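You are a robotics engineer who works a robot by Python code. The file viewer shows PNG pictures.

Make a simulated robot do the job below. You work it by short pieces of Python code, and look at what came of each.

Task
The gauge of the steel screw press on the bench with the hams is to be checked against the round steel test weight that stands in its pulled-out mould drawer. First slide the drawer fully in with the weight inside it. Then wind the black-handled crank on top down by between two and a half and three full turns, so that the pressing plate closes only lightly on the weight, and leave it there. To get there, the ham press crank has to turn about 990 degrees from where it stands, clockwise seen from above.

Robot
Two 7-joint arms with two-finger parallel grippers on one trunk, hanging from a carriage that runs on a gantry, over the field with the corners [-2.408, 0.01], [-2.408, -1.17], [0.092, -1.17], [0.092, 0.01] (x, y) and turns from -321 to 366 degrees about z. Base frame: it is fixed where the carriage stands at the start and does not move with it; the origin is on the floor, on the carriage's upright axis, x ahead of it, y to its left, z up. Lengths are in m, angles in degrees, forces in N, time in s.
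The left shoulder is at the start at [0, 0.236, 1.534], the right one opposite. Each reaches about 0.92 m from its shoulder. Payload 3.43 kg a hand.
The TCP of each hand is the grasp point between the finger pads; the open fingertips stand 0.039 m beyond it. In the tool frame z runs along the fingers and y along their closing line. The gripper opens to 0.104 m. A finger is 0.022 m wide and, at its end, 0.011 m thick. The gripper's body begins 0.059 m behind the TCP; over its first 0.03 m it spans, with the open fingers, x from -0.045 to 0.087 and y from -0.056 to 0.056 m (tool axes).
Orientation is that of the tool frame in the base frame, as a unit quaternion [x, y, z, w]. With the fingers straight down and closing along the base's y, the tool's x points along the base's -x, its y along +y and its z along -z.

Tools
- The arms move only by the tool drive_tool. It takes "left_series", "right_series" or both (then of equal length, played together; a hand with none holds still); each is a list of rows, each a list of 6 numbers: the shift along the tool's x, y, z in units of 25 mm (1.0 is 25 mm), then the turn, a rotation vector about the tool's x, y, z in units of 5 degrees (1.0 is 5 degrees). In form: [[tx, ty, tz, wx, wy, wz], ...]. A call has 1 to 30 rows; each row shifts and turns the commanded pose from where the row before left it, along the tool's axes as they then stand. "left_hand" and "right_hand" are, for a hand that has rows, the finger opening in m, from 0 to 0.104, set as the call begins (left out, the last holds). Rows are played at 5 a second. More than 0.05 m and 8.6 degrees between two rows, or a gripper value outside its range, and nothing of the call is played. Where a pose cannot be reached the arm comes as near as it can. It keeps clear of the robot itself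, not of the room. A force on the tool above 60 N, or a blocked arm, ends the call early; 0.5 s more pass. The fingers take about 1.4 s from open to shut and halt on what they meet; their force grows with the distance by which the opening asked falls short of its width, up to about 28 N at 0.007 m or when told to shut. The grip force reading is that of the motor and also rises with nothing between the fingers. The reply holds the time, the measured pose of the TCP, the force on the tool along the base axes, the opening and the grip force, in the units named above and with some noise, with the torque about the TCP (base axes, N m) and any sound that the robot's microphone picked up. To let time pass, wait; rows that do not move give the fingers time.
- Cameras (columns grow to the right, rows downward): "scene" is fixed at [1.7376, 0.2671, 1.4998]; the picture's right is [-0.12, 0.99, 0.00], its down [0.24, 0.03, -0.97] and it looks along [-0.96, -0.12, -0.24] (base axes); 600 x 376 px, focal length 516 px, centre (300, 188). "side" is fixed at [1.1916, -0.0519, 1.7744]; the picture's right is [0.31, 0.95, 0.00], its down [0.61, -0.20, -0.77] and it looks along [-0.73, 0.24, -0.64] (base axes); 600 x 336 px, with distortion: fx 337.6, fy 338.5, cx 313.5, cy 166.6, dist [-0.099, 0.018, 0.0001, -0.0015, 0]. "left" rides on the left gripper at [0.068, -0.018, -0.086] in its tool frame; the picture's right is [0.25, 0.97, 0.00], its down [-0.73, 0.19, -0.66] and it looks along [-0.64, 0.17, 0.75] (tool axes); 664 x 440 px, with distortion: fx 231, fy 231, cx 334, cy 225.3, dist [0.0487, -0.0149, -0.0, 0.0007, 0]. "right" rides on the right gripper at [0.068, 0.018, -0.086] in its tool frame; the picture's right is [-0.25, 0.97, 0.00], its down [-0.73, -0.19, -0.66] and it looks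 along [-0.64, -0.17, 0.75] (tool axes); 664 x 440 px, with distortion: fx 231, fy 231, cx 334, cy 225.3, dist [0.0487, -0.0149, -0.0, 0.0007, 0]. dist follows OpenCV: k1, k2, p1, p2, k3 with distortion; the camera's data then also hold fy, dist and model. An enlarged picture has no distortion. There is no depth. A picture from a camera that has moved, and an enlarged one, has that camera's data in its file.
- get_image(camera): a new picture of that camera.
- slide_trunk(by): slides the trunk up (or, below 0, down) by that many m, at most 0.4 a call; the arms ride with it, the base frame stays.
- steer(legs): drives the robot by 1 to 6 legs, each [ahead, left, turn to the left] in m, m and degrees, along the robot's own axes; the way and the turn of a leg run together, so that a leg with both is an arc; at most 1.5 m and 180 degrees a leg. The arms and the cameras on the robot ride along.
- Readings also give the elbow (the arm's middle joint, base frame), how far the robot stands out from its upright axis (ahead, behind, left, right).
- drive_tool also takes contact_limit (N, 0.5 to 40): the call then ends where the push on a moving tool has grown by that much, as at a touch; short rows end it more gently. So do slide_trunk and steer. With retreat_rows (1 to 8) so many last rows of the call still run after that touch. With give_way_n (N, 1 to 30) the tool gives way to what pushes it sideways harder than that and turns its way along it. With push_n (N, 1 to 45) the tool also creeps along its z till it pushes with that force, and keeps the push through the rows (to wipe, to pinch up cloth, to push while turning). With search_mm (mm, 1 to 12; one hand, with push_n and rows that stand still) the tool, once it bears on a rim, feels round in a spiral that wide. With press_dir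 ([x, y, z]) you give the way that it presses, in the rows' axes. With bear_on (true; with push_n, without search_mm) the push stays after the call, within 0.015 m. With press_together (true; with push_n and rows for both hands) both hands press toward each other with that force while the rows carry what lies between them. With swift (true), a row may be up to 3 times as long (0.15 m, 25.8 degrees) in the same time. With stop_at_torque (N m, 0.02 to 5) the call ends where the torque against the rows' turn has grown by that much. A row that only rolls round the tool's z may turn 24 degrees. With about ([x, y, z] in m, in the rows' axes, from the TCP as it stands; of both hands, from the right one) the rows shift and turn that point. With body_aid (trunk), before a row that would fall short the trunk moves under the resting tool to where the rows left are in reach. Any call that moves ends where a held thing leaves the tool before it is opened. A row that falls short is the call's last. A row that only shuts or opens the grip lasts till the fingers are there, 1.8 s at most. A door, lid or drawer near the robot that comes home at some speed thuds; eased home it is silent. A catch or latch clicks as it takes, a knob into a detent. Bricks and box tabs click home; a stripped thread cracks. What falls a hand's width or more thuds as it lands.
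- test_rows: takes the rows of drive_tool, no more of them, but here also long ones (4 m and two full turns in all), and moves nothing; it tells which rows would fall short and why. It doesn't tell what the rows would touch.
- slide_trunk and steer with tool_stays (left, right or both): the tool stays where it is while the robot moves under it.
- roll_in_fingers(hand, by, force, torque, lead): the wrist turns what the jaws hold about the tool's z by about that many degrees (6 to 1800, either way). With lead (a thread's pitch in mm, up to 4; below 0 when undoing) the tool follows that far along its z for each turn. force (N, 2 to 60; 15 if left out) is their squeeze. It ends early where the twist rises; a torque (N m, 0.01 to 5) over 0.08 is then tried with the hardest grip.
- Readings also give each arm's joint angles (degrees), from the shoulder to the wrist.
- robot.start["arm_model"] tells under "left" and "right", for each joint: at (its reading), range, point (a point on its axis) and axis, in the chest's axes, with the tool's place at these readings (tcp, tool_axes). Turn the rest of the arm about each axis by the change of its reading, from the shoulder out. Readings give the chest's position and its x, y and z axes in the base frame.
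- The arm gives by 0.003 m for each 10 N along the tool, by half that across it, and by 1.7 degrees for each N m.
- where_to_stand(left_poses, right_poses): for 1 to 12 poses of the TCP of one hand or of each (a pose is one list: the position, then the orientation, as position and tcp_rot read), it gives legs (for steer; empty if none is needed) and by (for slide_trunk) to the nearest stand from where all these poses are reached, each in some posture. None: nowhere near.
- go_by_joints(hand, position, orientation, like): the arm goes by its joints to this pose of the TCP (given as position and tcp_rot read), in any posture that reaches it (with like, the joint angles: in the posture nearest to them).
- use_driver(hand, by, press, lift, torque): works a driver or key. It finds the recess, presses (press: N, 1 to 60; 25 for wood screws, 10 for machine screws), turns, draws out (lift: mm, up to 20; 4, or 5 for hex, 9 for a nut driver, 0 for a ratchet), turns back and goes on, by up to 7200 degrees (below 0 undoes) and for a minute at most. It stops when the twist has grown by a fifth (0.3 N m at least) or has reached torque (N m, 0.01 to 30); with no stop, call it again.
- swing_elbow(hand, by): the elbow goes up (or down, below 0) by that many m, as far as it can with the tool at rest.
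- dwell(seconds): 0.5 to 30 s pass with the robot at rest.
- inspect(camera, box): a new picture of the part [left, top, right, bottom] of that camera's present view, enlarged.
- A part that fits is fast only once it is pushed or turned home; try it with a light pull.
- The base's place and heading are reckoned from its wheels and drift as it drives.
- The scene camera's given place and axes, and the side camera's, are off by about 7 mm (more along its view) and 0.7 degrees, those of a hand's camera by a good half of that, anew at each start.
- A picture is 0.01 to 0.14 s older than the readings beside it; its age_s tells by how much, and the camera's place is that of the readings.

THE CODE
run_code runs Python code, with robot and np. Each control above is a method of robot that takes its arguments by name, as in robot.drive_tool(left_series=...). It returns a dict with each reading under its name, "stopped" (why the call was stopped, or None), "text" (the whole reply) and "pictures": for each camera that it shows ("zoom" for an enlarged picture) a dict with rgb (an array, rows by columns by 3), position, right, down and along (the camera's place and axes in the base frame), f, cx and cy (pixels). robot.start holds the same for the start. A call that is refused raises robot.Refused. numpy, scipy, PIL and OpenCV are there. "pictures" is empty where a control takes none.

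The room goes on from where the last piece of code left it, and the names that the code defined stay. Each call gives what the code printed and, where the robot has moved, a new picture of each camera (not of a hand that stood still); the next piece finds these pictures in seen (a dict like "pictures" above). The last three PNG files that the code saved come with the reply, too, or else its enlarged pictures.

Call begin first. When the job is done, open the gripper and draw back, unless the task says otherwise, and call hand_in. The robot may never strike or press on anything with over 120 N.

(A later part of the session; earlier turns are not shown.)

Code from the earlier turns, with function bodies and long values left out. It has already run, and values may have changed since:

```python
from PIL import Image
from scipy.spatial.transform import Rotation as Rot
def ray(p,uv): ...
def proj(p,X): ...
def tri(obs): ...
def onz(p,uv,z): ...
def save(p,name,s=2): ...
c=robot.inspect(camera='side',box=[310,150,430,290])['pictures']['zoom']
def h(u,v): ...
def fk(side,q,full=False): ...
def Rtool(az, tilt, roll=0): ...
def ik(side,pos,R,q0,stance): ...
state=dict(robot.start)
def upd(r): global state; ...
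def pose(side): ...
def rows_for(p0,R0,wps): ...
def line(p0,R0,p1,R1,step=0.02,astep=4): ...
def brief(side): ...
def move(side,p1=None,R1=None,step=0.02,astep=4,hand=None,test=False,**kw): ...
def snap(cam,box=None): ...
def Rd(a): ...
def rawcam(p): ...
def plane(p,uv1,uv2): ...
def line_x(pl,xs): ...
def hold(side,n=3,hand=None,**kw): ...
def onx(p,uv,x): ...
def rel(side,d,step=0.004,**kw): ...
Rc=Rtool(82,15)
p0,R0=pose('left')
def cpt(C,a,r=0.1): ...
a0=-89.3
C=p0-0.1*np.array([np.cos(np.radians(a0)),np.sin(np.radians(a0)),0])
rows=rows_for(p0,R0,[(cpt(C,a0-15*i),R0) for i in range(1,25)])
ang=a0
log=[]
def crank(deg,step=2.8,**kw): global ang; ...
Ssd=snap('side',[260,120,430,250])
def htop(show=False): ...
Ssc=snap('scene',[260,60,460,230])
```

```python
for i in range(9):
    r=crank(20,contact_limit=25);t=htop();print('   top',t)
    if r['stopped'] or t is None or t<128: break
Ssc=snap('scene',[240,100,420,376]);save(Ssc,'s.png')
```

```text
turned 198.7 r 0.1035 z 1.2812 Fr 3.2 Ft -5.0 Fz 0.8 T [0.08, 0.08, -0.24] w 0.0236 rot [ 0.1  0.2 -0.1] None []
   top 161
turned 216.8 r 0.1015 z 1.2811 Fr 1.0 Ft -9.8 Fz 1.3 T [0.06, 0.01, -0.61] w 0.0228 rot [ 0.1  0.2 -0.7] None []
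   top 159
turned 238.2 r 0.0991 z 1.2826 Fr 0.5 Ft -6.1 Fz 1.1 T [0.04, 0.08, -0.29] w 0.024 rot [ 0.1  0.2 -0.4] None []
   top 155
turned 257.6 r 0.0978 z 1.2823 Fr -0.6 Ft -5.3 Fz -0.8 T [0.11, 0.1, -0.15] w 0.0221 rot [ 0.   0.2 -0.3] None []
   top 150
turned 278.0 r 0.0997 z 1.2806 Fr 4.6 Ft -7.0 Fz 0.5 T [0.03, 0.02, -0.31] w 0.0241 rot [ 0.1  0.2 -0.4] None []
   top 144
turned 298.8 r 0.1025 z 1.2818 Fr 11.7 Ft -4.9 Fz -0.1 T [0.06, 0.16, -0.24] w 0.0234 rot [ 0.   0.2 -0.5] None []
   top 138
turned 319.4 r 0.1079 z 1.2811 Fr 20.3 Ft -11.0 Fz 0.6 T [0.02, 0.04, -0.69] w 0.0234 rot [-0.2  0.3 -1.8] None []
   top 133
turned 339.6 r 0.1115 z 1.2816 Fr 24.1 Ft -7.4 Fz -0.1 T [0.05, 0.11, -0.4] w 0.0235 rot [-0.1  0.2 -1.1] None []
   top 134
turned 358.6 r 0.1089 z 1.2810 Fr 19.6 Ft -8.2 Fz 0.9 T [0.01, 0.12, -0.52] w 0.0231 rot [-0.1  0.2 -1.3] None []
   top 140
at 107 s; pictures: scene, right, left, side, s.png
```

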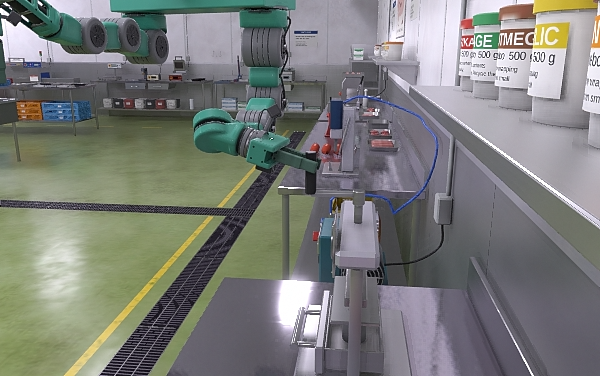

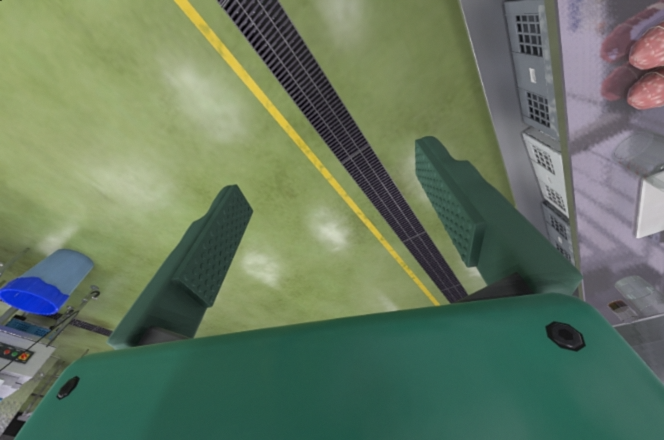

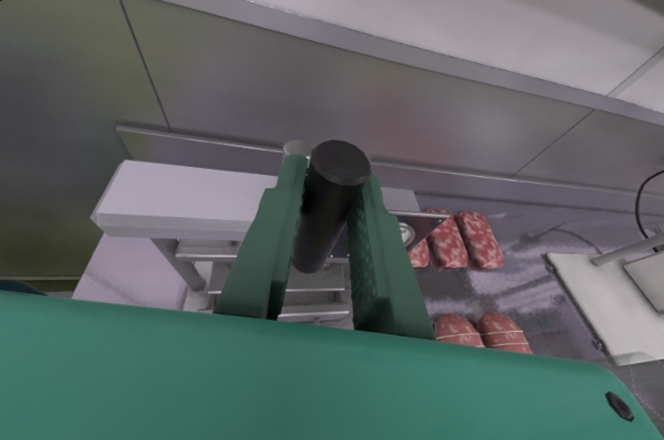

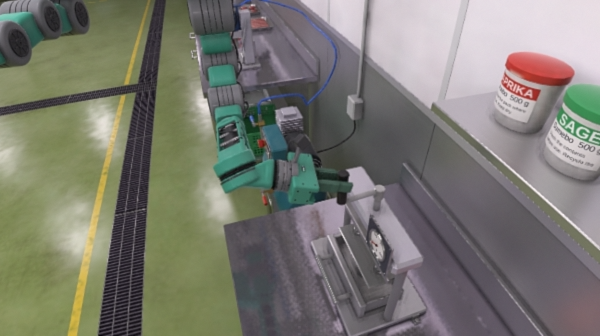

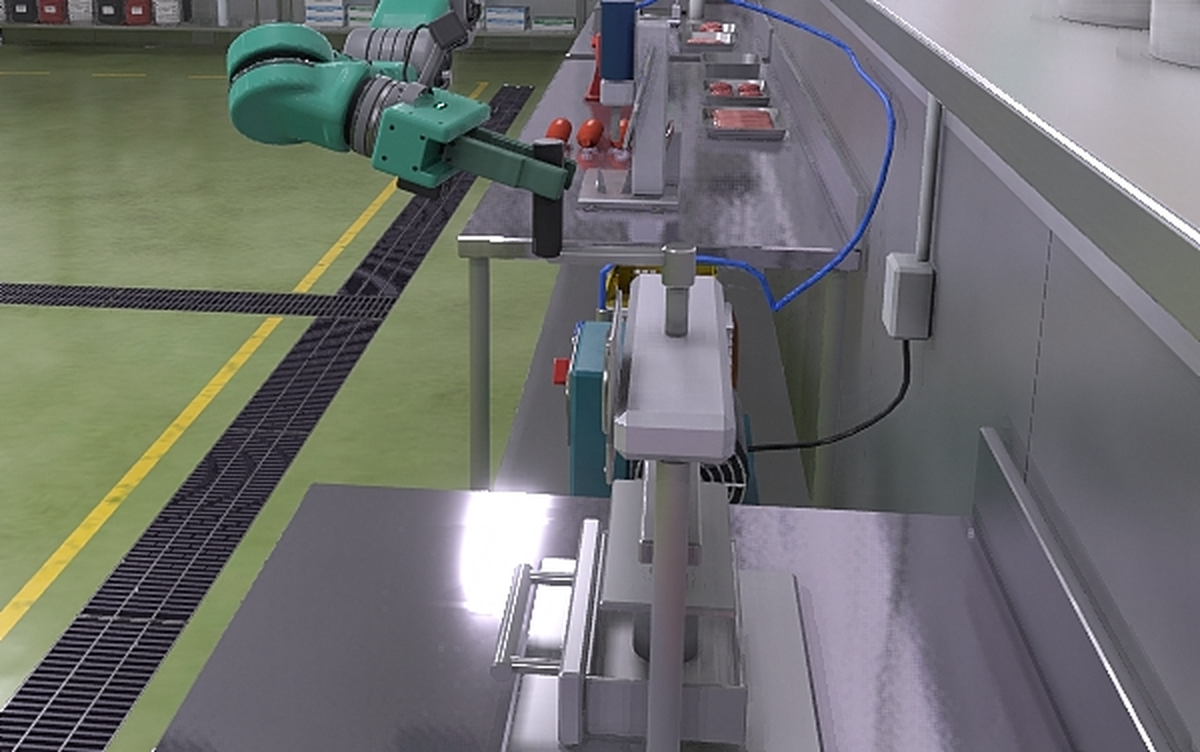

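```python
hold('left',6,hand=0.032)
rel('left',[0,0.005,0],step=0.002,contact_limit=6)
hold('left',5,hand=0.0)
p,R=pose('left');print('top',htop(),'expected',cpt(C,ang)+[0,0.005,0])
C=C+[0,0.005,0]
for i in range(6):
    r=crank(30,contact_limit=25);t=htop();print('   top',t)
    if r['stopped'] or t is None or t<128: break
```

```text
t 109.3 left [0.6954 0.172  1.2826] [ 0.606  0.511  0.466 -0.392] F [0.3, 0.6, -0.3] T [-0.03, 0.03, 0.0] w 0.0321 0.1 q [19.3, -8.2, 62.4, 48.8, 73.3, 104.6, 42.7] stop None
t 110.7 left [0.6918 0.1873 1.283 ] [ 0.6    0.519  0.461 -0.398] F [3.7, -0.1, 0.0] T [0.0, 0.03, 0.02] w 0.0329 1.9 q [20.8, -7.9, 62.2, 48.7, 73.3, 104.6, 42.6] stop stopped in row 3 (left hand): the force on the tool changed by as much as was asked; the commanded pose now lies on the row's line, as far along as the tool got
t: 110.7
left_position: [0.6918, 0.1873, 1.283]
left_tcp_rot: [0.6, 0.519, 0.461, -0.398]
left_wrist_force: [3.7, -0.1, 0.0]
left_ft_torque: [0.0, 0.03, 0.02]
left_grip_width: 0.0329
left_finger_force: 1.9
left_joint angles: [20.8, -7.9, 62.2, 48.7, 73.3, 104.6, 42.6]
left_elbow: [0.2868, -0.0132, 1.2883]
right_position: [0.6469, -0.551, 1.4704]
right_tcp_rot: [0.188, 0.982, 0.001, 0.0]
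right_wrist_force: [-0.3, 0.0, 0.8]
right_ft_torque: [-0.02, 0.03, 0.02]
right_grip_width: 0.104
right_finger_force: 0.1
right_joint angles: [-13.1, 101.6, -26.5, 43.2, 104.9, 164.9, 117.9]
right_elbow: [0.2984, -0.4997, 1.5394]
left joints allow a turn about the tool's z of: [230.0, -130.0]
trunk travel left (down, up): [-0.526, 0.114]
robot x, y, heading: [0.0671, -0.2293, -21.5]
stands out: [0.719, 0.107, 0.651, 0.321]
chest position: [0.0682, -0.2297, 1.5127]
chest axes: [[0.9285, -0.3713, 0.0003], [0.3713, 0.9285, 0.0001], [-0.0003, 0.0, 1.0]]
stopped in row 3 (left hand): the force on the tool changed by as much as was asked; the commanded pose now lies on the row's line, as far along as the tool got
t 112.5 left [0.6914 0.1875 1.2827] [ 0.599  0.519  0.461 -0.399] F [0.2, 2.2, 0.3] T [0.01, 0.0, -0.08] w 0.0236 27.7 q [20.8, -7.8, 62.1, 48.7, 73.3, 104.7, 42.7] stop None
top 166 expected [0.6938 0.1864 1.2818]
turned 390.1 r 0.1007 z 1.2813 Fr -1.0 Ft -4.7 Fz 0.5 T [0.03, 0.02, -0.13] w 0.0222 rot [-0.1  0.2 -0.1] None []
   top 161
turned 418.5 r 0.1007 z 1.2831 Fr -1.3 Ft -6.0 Fz 0.2 T [0.15, 0.24, -0.24] w 0.0241 rot [ 0.2  0.2 -0.5] None []
   top 162
turned 447.2 r 0.1001 z 1.2807 Fr -5.0 Ft -7.8 Fz 1.2 T [0.16, 0.21, -0.38] w 0.0234 rot [ 0.1  0.1 -0.6] None []
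   top 165
turned 478.7 r 0.1016 z 1.2820 Fr 0.9 Ft -4.1 Fz 1.2 T [0.13, 0.29, -0.07] w 0.0228 rot [ 0.3  0.1 -0.3] None []
   top 177
turned 507.1 r 0.1070 z 1.2823 Fr 12.7 Ft -7.2 Fz 2.5 T [0.07, 0.16, -0.54] w 0.0238 rot [ 0.3  0.1 -0.5] None []
   top 187
turned 537.0 r 0.1061 z 1.2821 Fr 11.5 Ft -8.1 Fz 0.5 T [0.07, 0.17, -0.49] w 0.0231 rot [ 0.2  0.2 -0.5] None []
   top 178
at 128 s; pictures: scene, right, left, side
```

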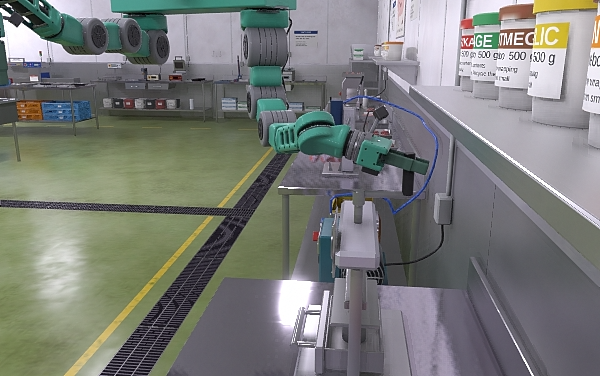

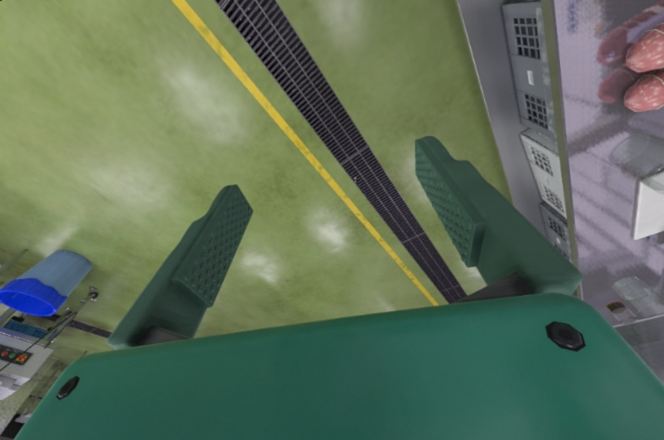

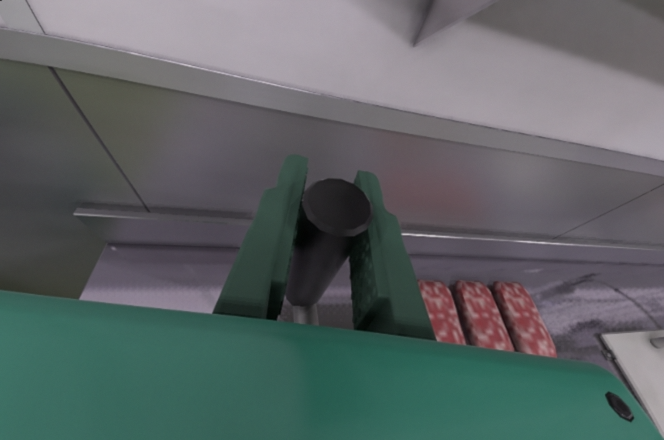

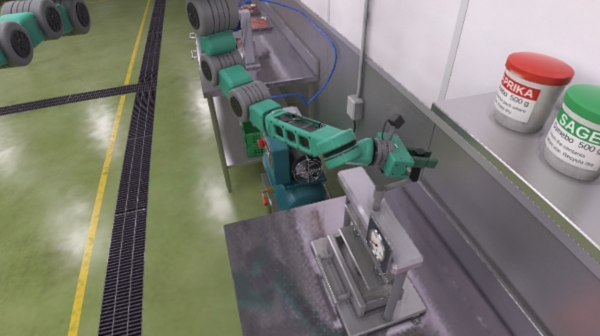

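```python
for i in range(9):
    r=crank(30,contact_limit=25);t=htop();print('   top',t)
    if r['stopped'] or t is None or t<128: break
Ssc=snap('scene',[270,250,410,376]);save(Ssc,'s.png')
Ssd=snap('side',[310,180,430,310]);save(Ssd,'s2.png')
```

```text
turned 568.5 r 0.1007 z 1.2820 Fr 1.3 Ft -3.2 Fz 0.2 T [0.13, 0.17, -0.04] w 0.0232 rot [0.3 0.2 0.2] None []
   top 165
turned 598.2 r 0.0980 z 1.2818 Fr 0.1 Ft -5.7 Fz 0.5 T [0.15, 0.2, -0.26] w 0.024 rot [ 0.2  0.3 -0.1] None []
   top 160
turned 627.1 r 0.0993 z 1.2818 Fr 4.2 Ft -7.2 Fz 0.0 T [0.1, 0.17, -0.38] w 0.023 rot [ 0.3  0.2 -0.7] None []
   top 151
turned 660.8 r 0.1049 z 1.2815 Fr 18.7 Ft -6.8 Fz 0.4 T [0.14, 0.24, -0.23] w 0.0234 rot [ 0.2  0.3 -0.6] None []
   top 141
turned 689.1 r 0.1135 z 1.2821 Fr 29.7 Ft -11.5 Fz -0.7 T [0.02, 0.09, -0.77] w 0.0242 rot [-0.1  0.2 -1.8] None []
   top 133
turned 718.4 r 0.1123 z 1.2823 Fr 21.2 Ft -8.0 Fz 1.1 T [0.06, 0.16, -0.5] w 0.023 rot [-0.1  0.1 -1.1] None []
   top 144
turned 749.4 r 0.1046 z 1.2823 Fr 9.5 Ft -3.6 Fz 1.8 T [0.05, 0.17, -0.03] w 0.0223 rot [-0.   0.3 -0.1] None []
   top 156
turned 778.2 r 0.1006 z 1.2830 Fr -2.6 Ft -5.6 Fz 0.3 T [0.11, 0.17, -0.25] w 0.0239 rot [ 0.   0.2 -0.5] None []
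   top 164
turned 807.6 r 0.0995 z 1.2831 Fr -5.2 Ft -8.0 Fz 0.7 T [0.06, 0.12, -0.4] w 0.0237 rot [ 0.1  0.2 -0.8] None []
   top 166
at 152 s; pictures: scene, left, side, s.png, s2.png
```

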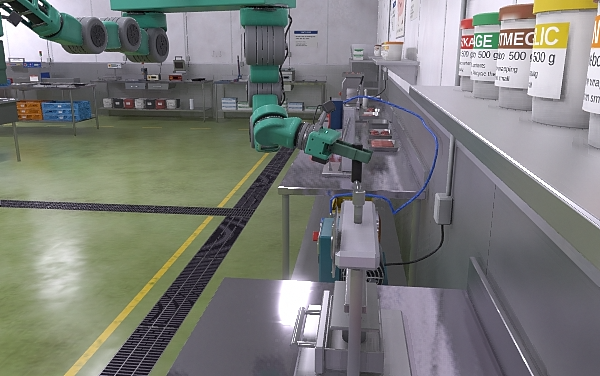

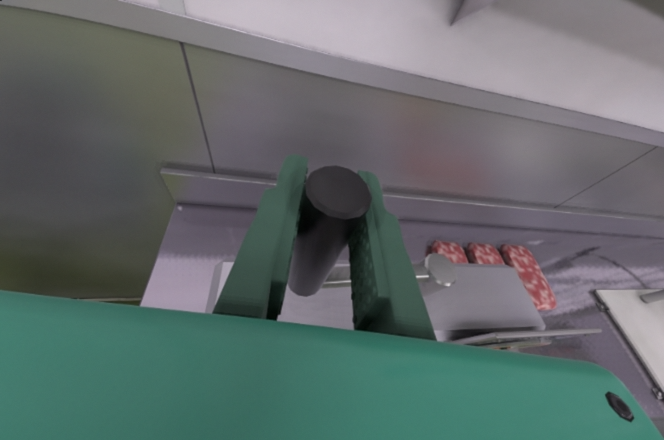

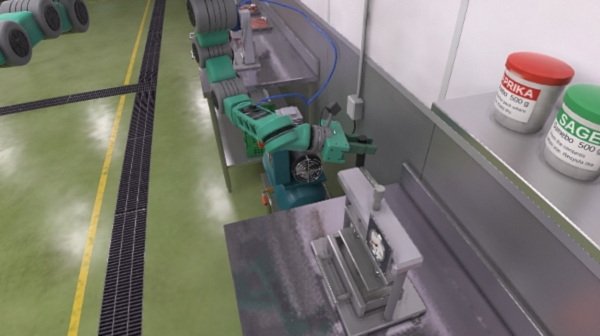

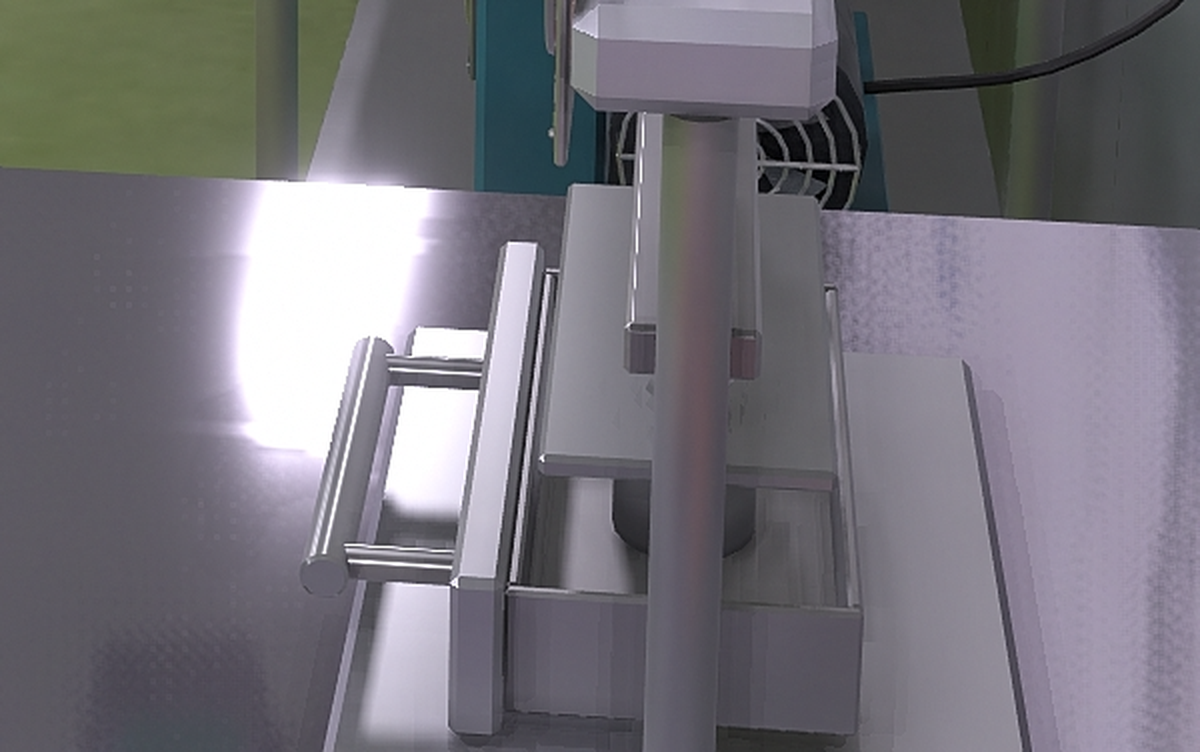

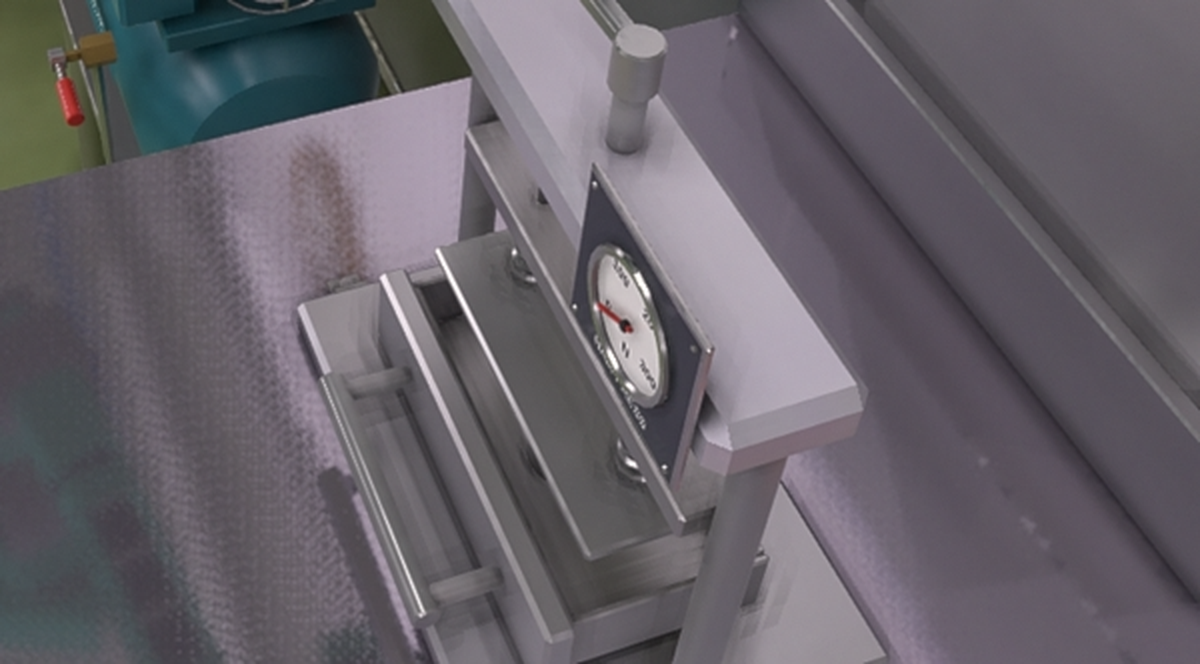

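```python
gs=[snap('side',[350,215,406,271])['rgb']]
for i in range(3):
    r=crank(30,contact_limit=25);t=htop();print('   top',t)
    gs.append(snap('side',[350,215,406,271])['rgb'])
    if r['stopped'] or t is None or t<128: break
Image.fromarray(np.hstack([g[:,130:470] for g in gs])).save('g.png')
Ssc=snap('scene',[270,250,410,376]);save(Ssc,'s.png')
```

```text
turned 838.2 r 0.1011 z 1.2818 Fr 0.0 Ft -4.5 Fz 2.9 T [0.03, 0.16, -0.11] w 0.0227 rot [0.2 0.2 0. ] None []
   top 177
turned 867.6 r 0.1063 z 1.2827 Fr 13.6 Ft -6.9 Fz 2.0 T [0.08, 0.08, -0.51] w 0.024 rot [ 0.1  0.3 -0.5] None []
   top 187
turned 896.8 r 0.1053 z 1.2817 Fr 11.1 Ft -7.4 Fz -0.3 T [0.02, 0.05, -0.54] w 0.0231 rot [ 0.2  0.2 -0.5] None []
   top 178
at 160 s; pictures: scene, left, side, g.png, s.png
```

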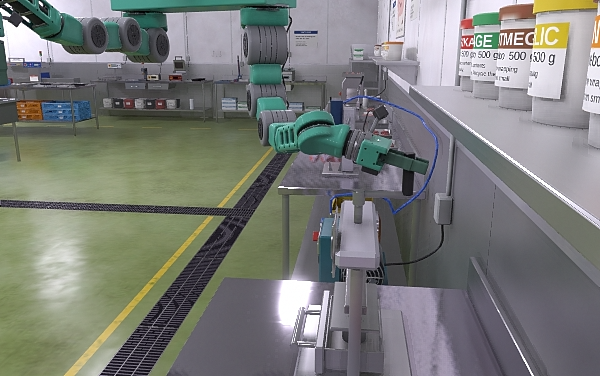

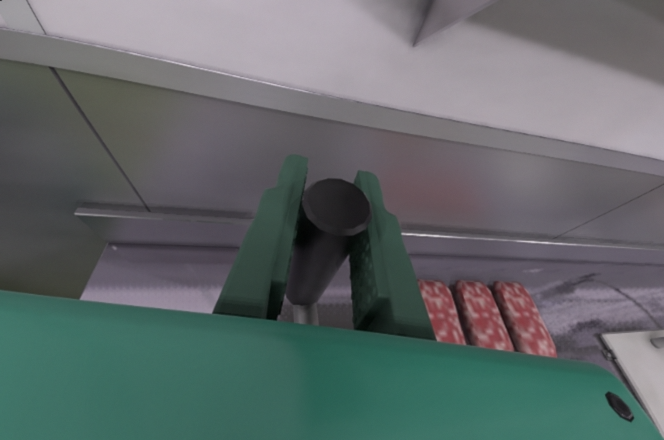

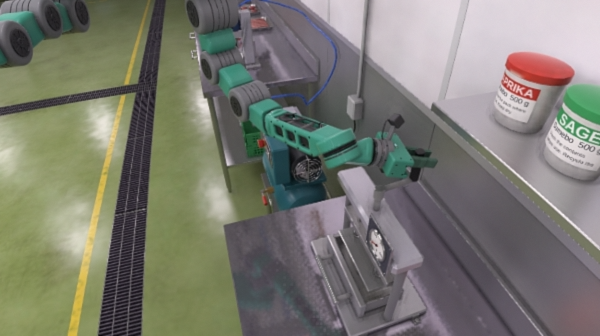

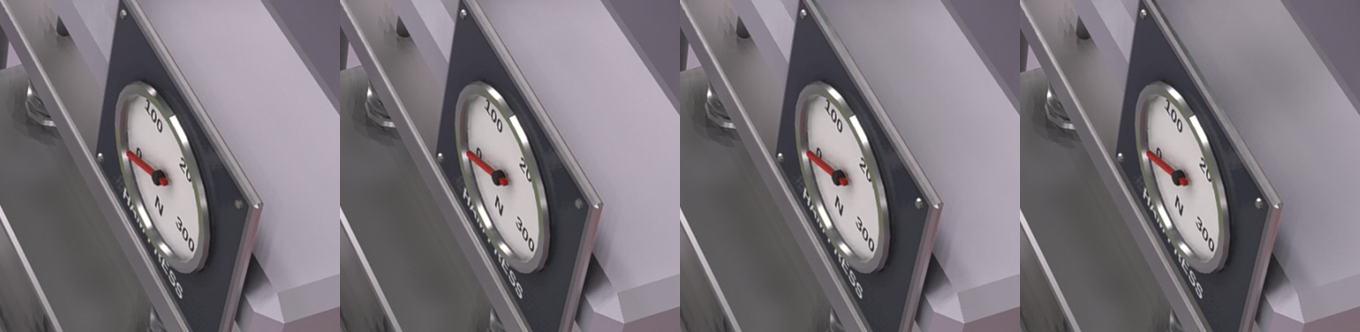

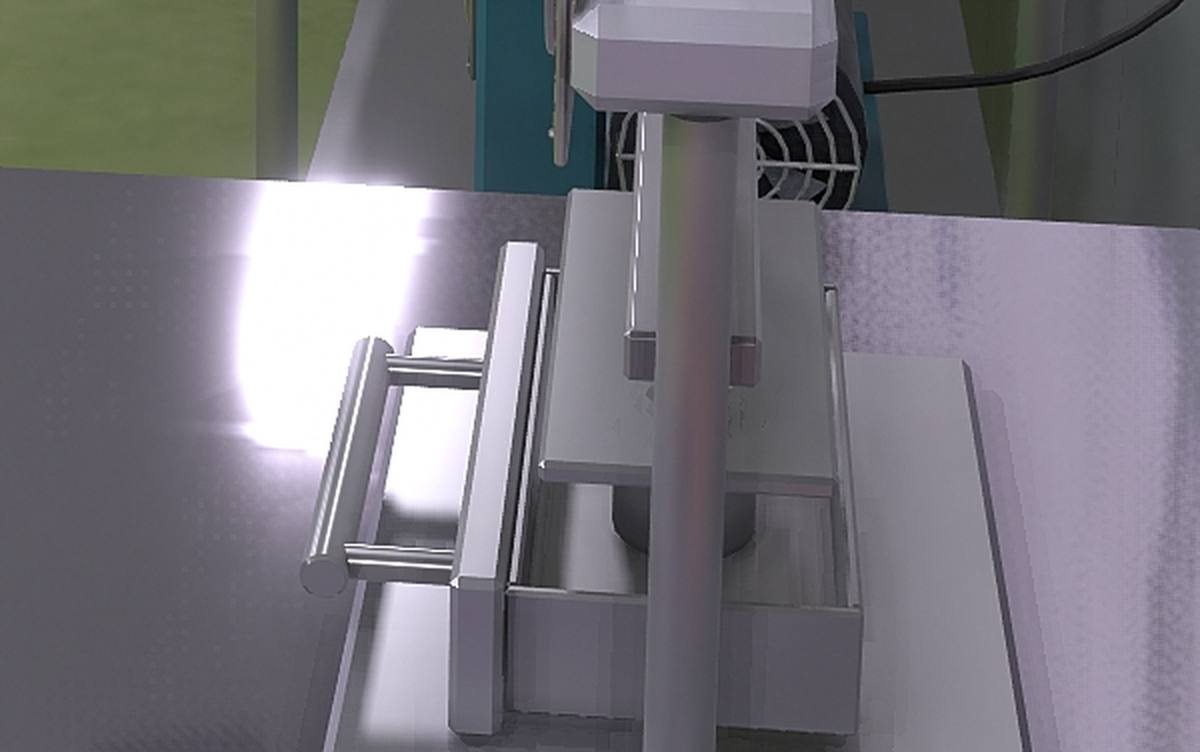

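```python
gs=[snap('side',[350,215,406,271])['rgb']]
for d in (30,30,34):
    r=crank(d,contact_limit=25);t=htop();print('   top',t)
    gs.append(snap('side',[350,215,406,271])['rgb'])
    if r['stopped'] or t is None or t<128: break
Image.fromarray(np.hstack([g[:,130:470] for g in gs])).save('g.png')
Ssc=snap('scene',[270,250,410,376]);save(Ssc,'s.png')
Ssd=snap('side',[290,130,450,310]);save(Ssd,'s2.png')
```

```text
turned 927.8 r 0.1001 z 1.2828 Fr 1.4 Ft -3.5 Fz 1.5 T [0.08, 0.09, -0.06] w 0.0228 rot [0.2 0.2 0.3] None []
   top 166
turned 957.0 r 0.0978 z 1.2831 Fr -1.9 Ft -6.5 Fz 1.6 T [0.02, 0.11, -0.35] w 0.0239 rot [ 0.   0.2 -0.3] None []
   top 161
turned 991.6 r 0.0996 z 1.2817 Fr -0.4 Ft -7.7 Fz 2.9 T [0.12, 0.13, -0.35] w 0.0231 rot [ 0.1  0.2 -0.4] None []
   top 152
at 168 s; pictures: scene, left, side, g.png, s.png, s2.png
```

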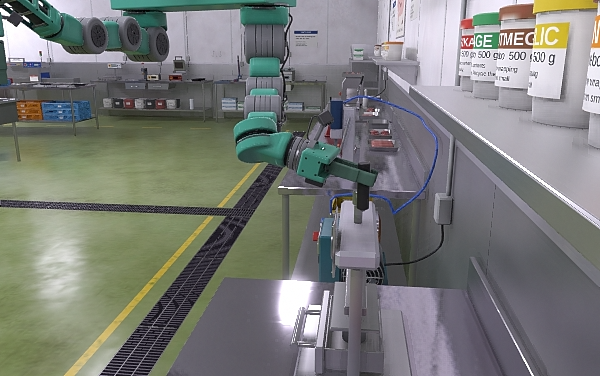

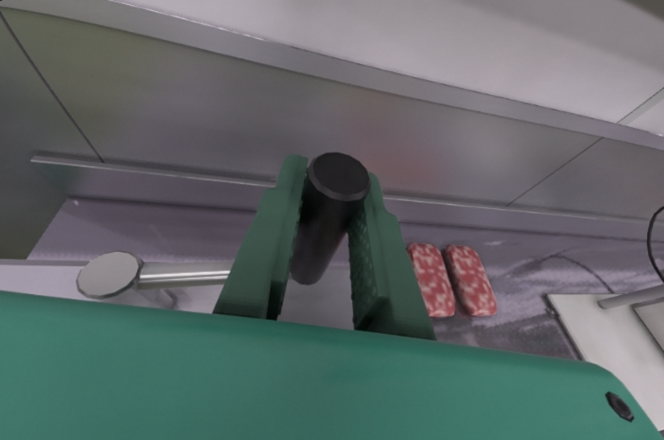

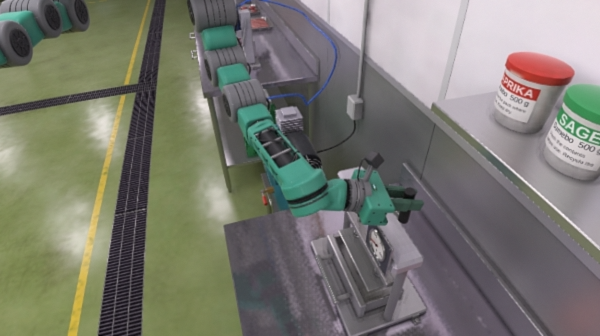

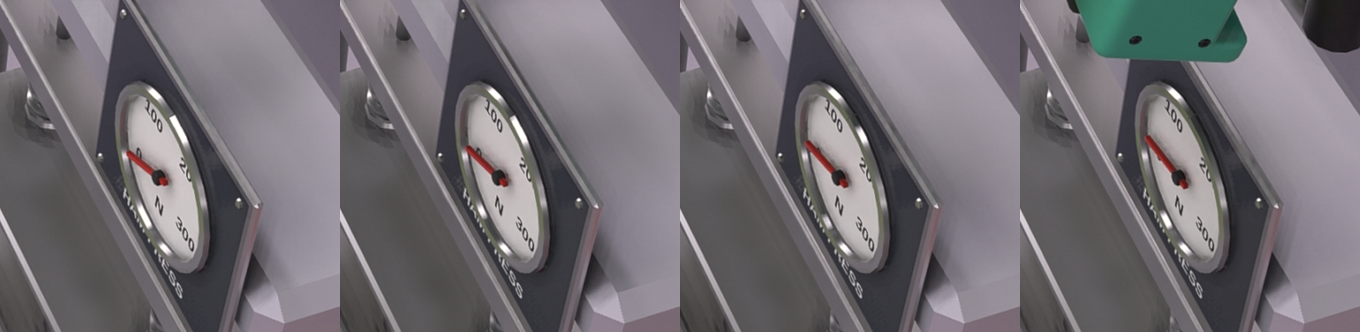

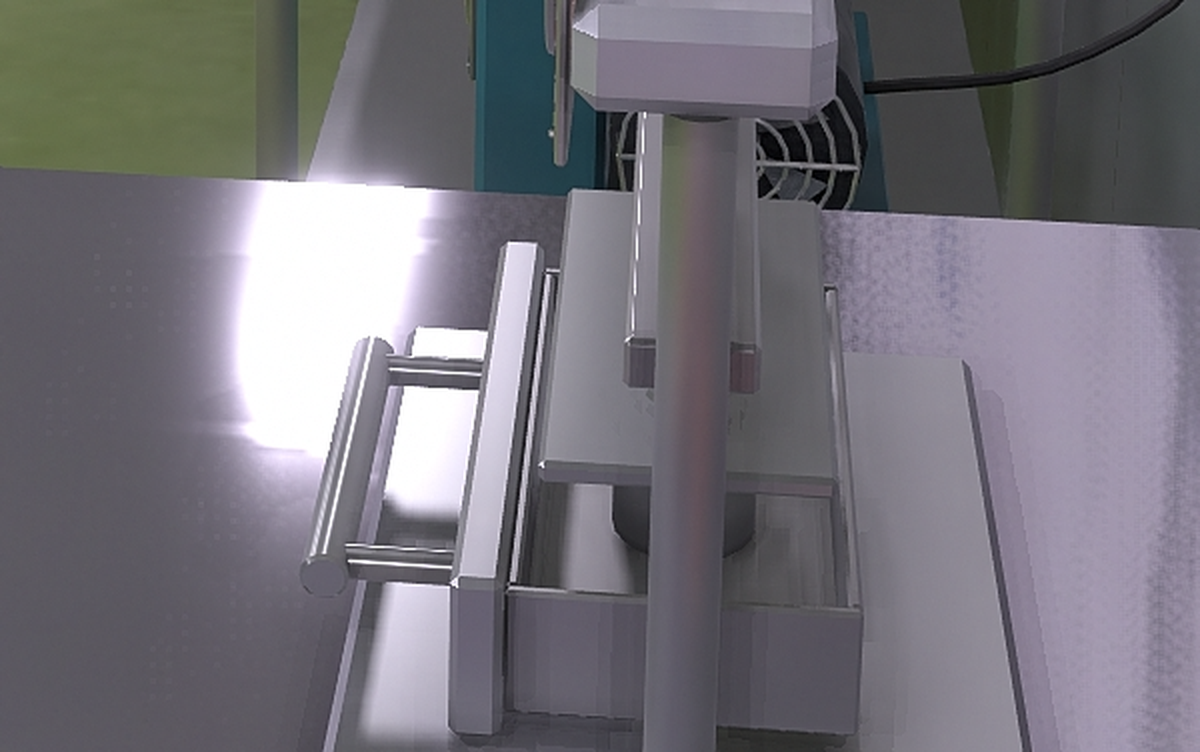

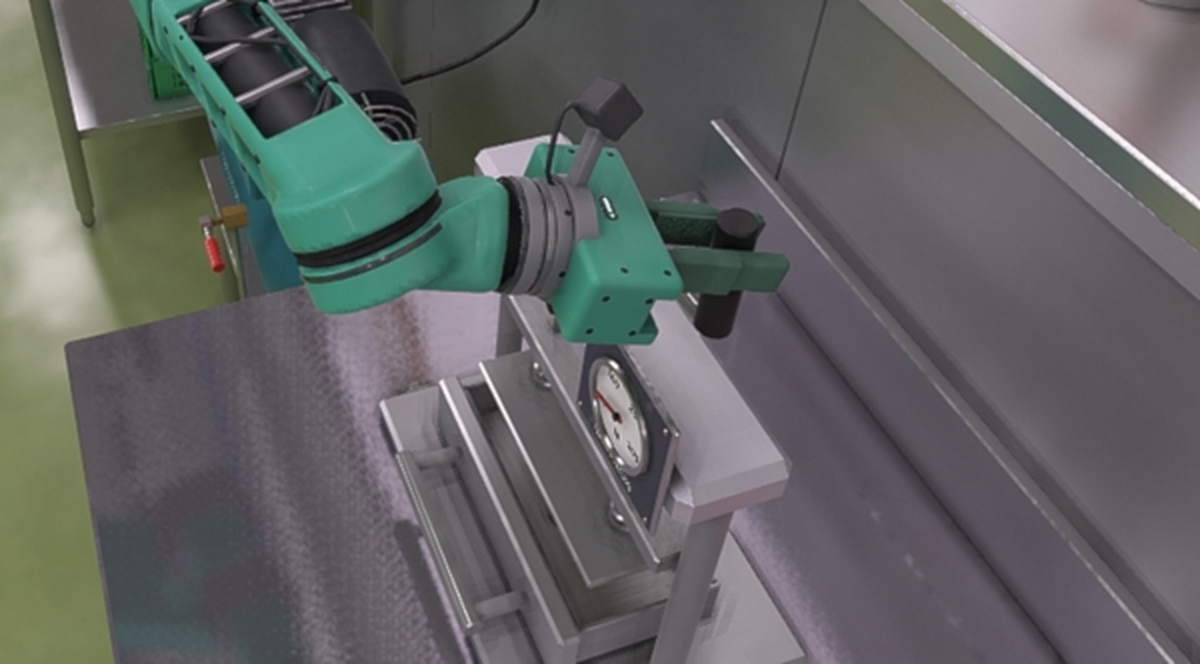

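```python
hold('left',7,hand=0.07)
p,R=pose('left')
r=rel('left',-R[:,2]*0.07,step=0.005,contact_limit=5)
if not r['stopped']:
    move('left',[0.75,0.10,1.33],Rc,step=0.015)
    Wf=snap('left');save(Wf,'wf.png')
    move('left',[0.72,0.02,1.25],Rc,step=0.015,hand=0.104)
    move('left',[0.72,0.02,1.13],Rtool(85,5),step=0.015)
    Gf=snap('left',[200,0,480,240]);save(Gf,'gf.png')
Ssd=snap('side',[290,150,450,336]);save(Ssd,'s2.png')
```

```text
t 171.4 left [0.7921 0.2848 1.2816] [ 0.599  0.517  0.464 -0.399] F [0.1, -0.6, 0.3] T [-0.01, 0.01, 0.01] w 0.0695 0.0 q [30.3, 26.2, 38.1, 30.8, 80.2, 89.3, 54.4] stop None
t 174.7 left [0.7826 0.2133 1.2981] [ 0.597  0.519  0.462 -0.4  ] F [-0.1, -0.1, 0.5] T [0.05, -0.01, 0.01] w 0.0695 0.0 q [23.6, 20.7, 43.2, 34.7, 75.3, 99.6, 48.6] stop None
t 177.0 left [0.7475 0.0998 1.3299] [ 0.598  0.521  0.461 -0.398] F [0.5, 0.3, 0.8] T [0.03, 0.01, 0.01] w 0.0695 0.1 q [12.3, 13.0, 50.8, 41.8, 64.7, 117.3, 36.0] stop None
t 179.1 left [0.723  0.0206 1.2526] [ 0.599  0.52   0.458 -0.4  ] F [0.0, 0.1, 0.1] T [0.0, 0.03, 0.03] w 0.1036 0.0 q [3.8, 10.8, 46.1, 40.8, 58.7, 127.1, 39.7] stop None
t 181.6 left [0.717  0.0206 1.1302] [ 0.545  0.5    0.495 -0.456] F [-0.4, 0.3, -0.1] T [0.01, 0.02, 0.01] w 0.1036 0.0 q [3.3, 27.0, 22.5, 25.3, 53.7, 127.2, 61.5] stop None
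at 182 s; pictures: scene, left, side, wf.png, gf.png, s2.png
```

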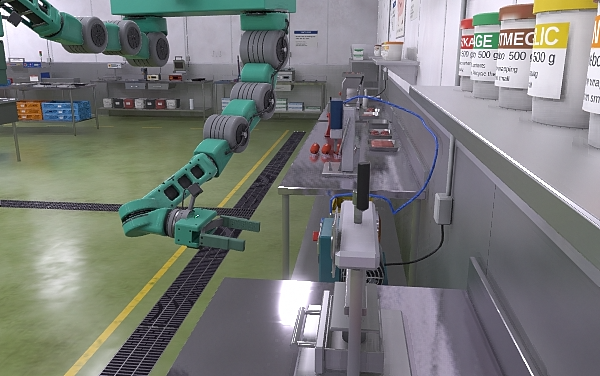

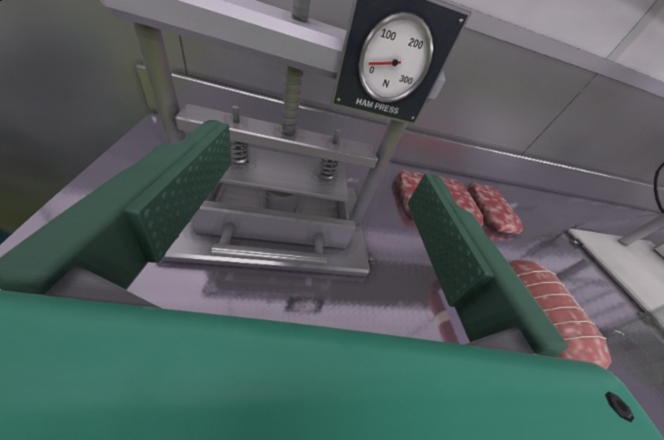

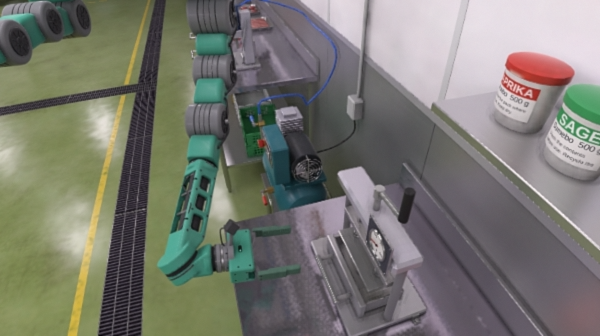

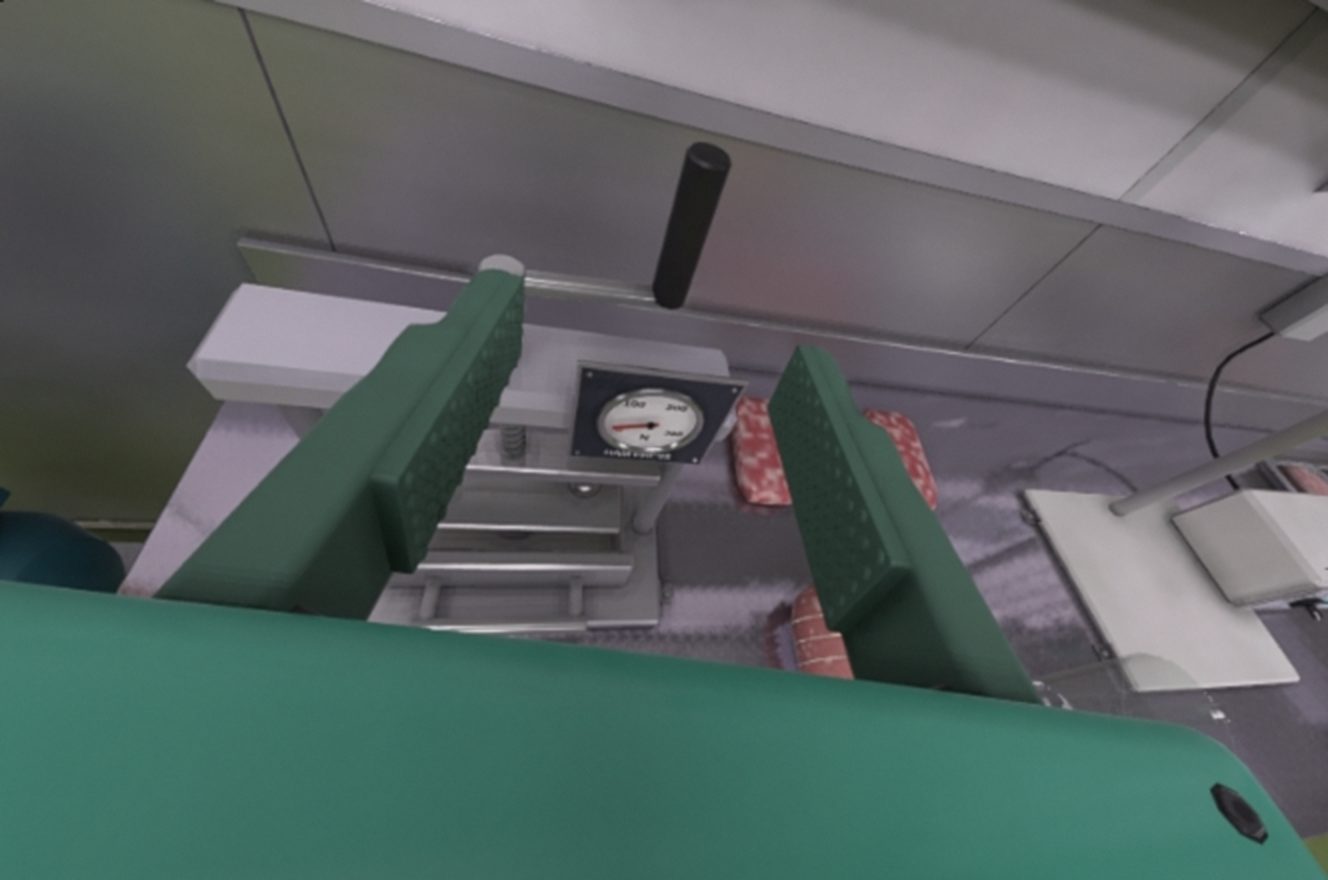

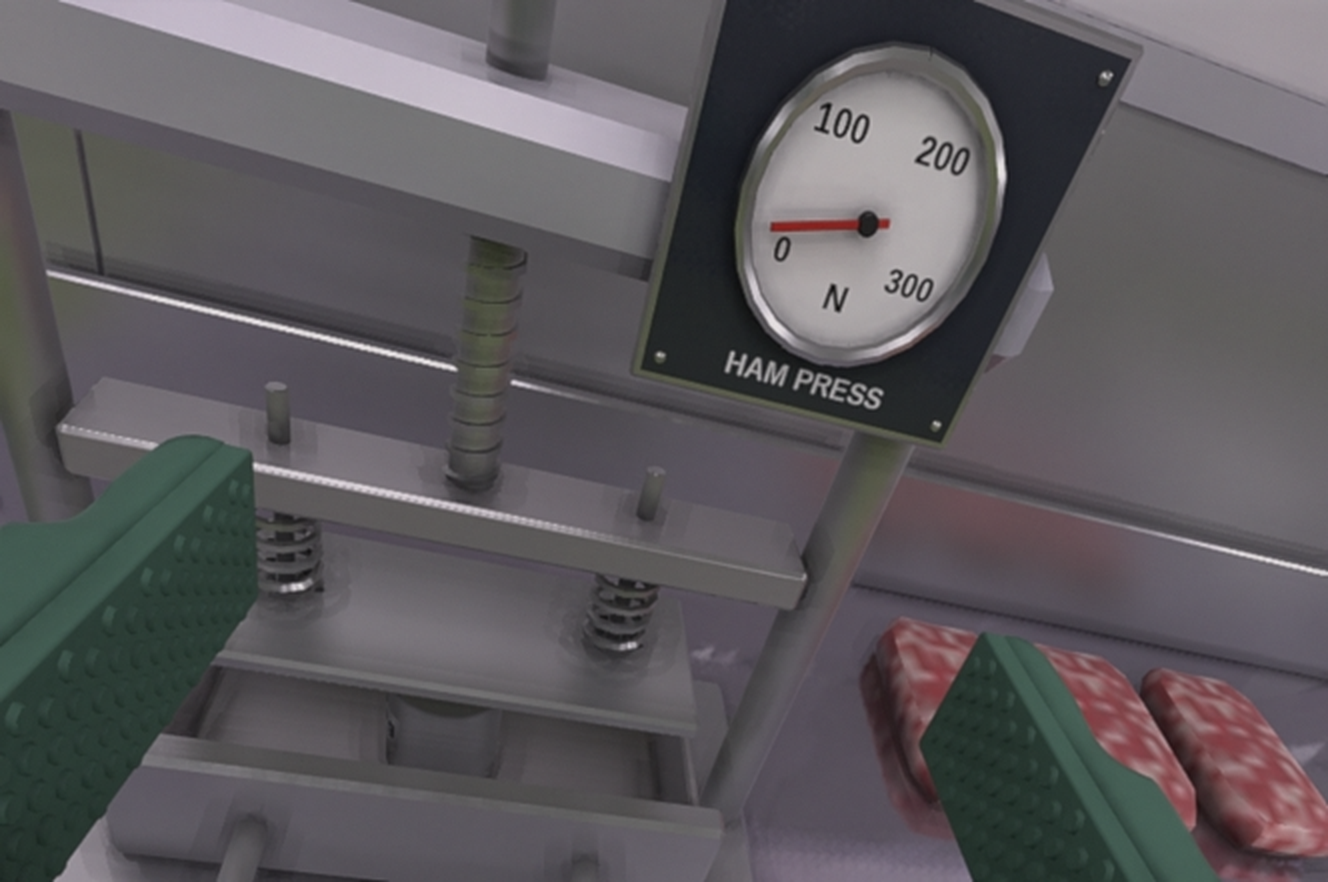

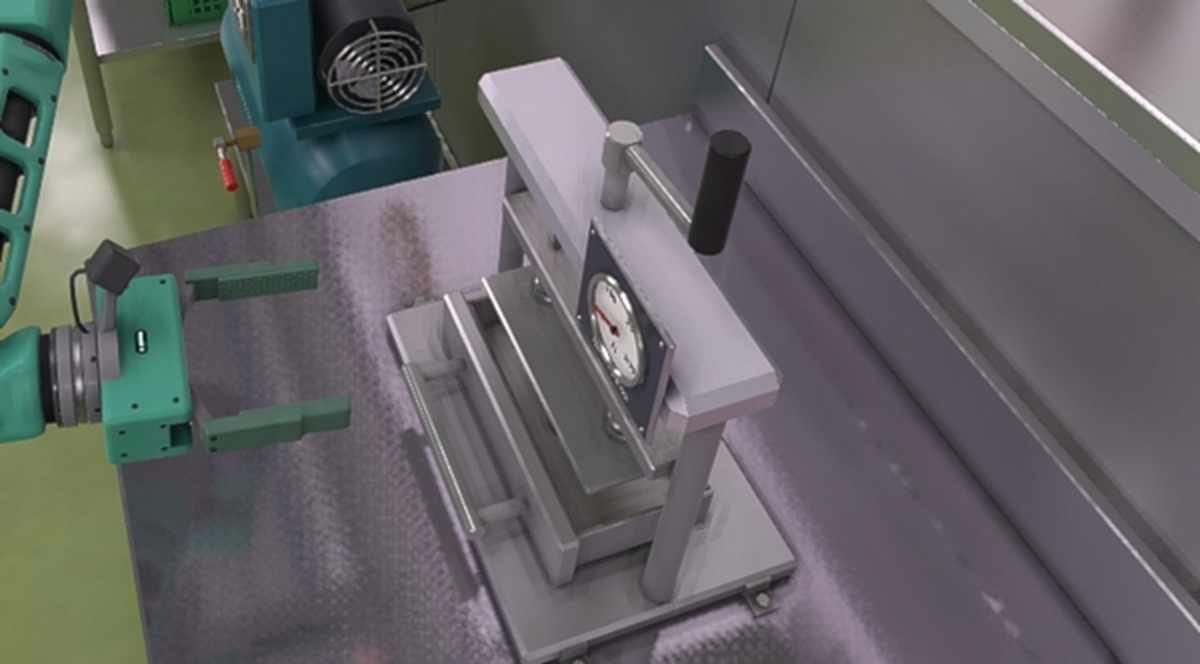

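```python
move('left',[0.66,-0.10,1.25],Rc,step=0.015)
upd(robot.dwell(seconds=4))
A=snap('scene',[270,140,400,240]);B=snap('side',[290,150,450,336])
save(A,'a.png');save(B,'b.png')
Hf=onz(B,h(730,143),1.3166);H0=onz(c,h(463,101),1.3166);Hc=onz(B,h(623,130),1.237)
a_0=np.degrees(np.arctan2(*(H0-Hc)[[1,0]]));a_1=np.degrees(np.arctan2(*(Hf-Hc)[[1,0]]))
print(H0,Hf,Hc,a_0,a_1,'turned',720+(a_0-a_1)%360)
```

```text
t 184.3 left [ 0.6592 -0.0999  1.2475] [ 0.597  0.519  0.464 -0.399] F [-0.2, -0.6, -0.1] T [-0.03, 0.0, 0.0] w 0.1036 0.0 q [-10.2, 8.7, 48.3, 40.7, 38.2, 153.0, 24.1] stop None
[0.7085 0.1692 1.3166] [0.8044 0.2737 1.3166] [0.7037 0.2687 1.237 ] -87.2022442378727 2.8497620317197523 turned 989.9479937304076
at 188 s; pictures: scene, left, side, a.png, b.png
```

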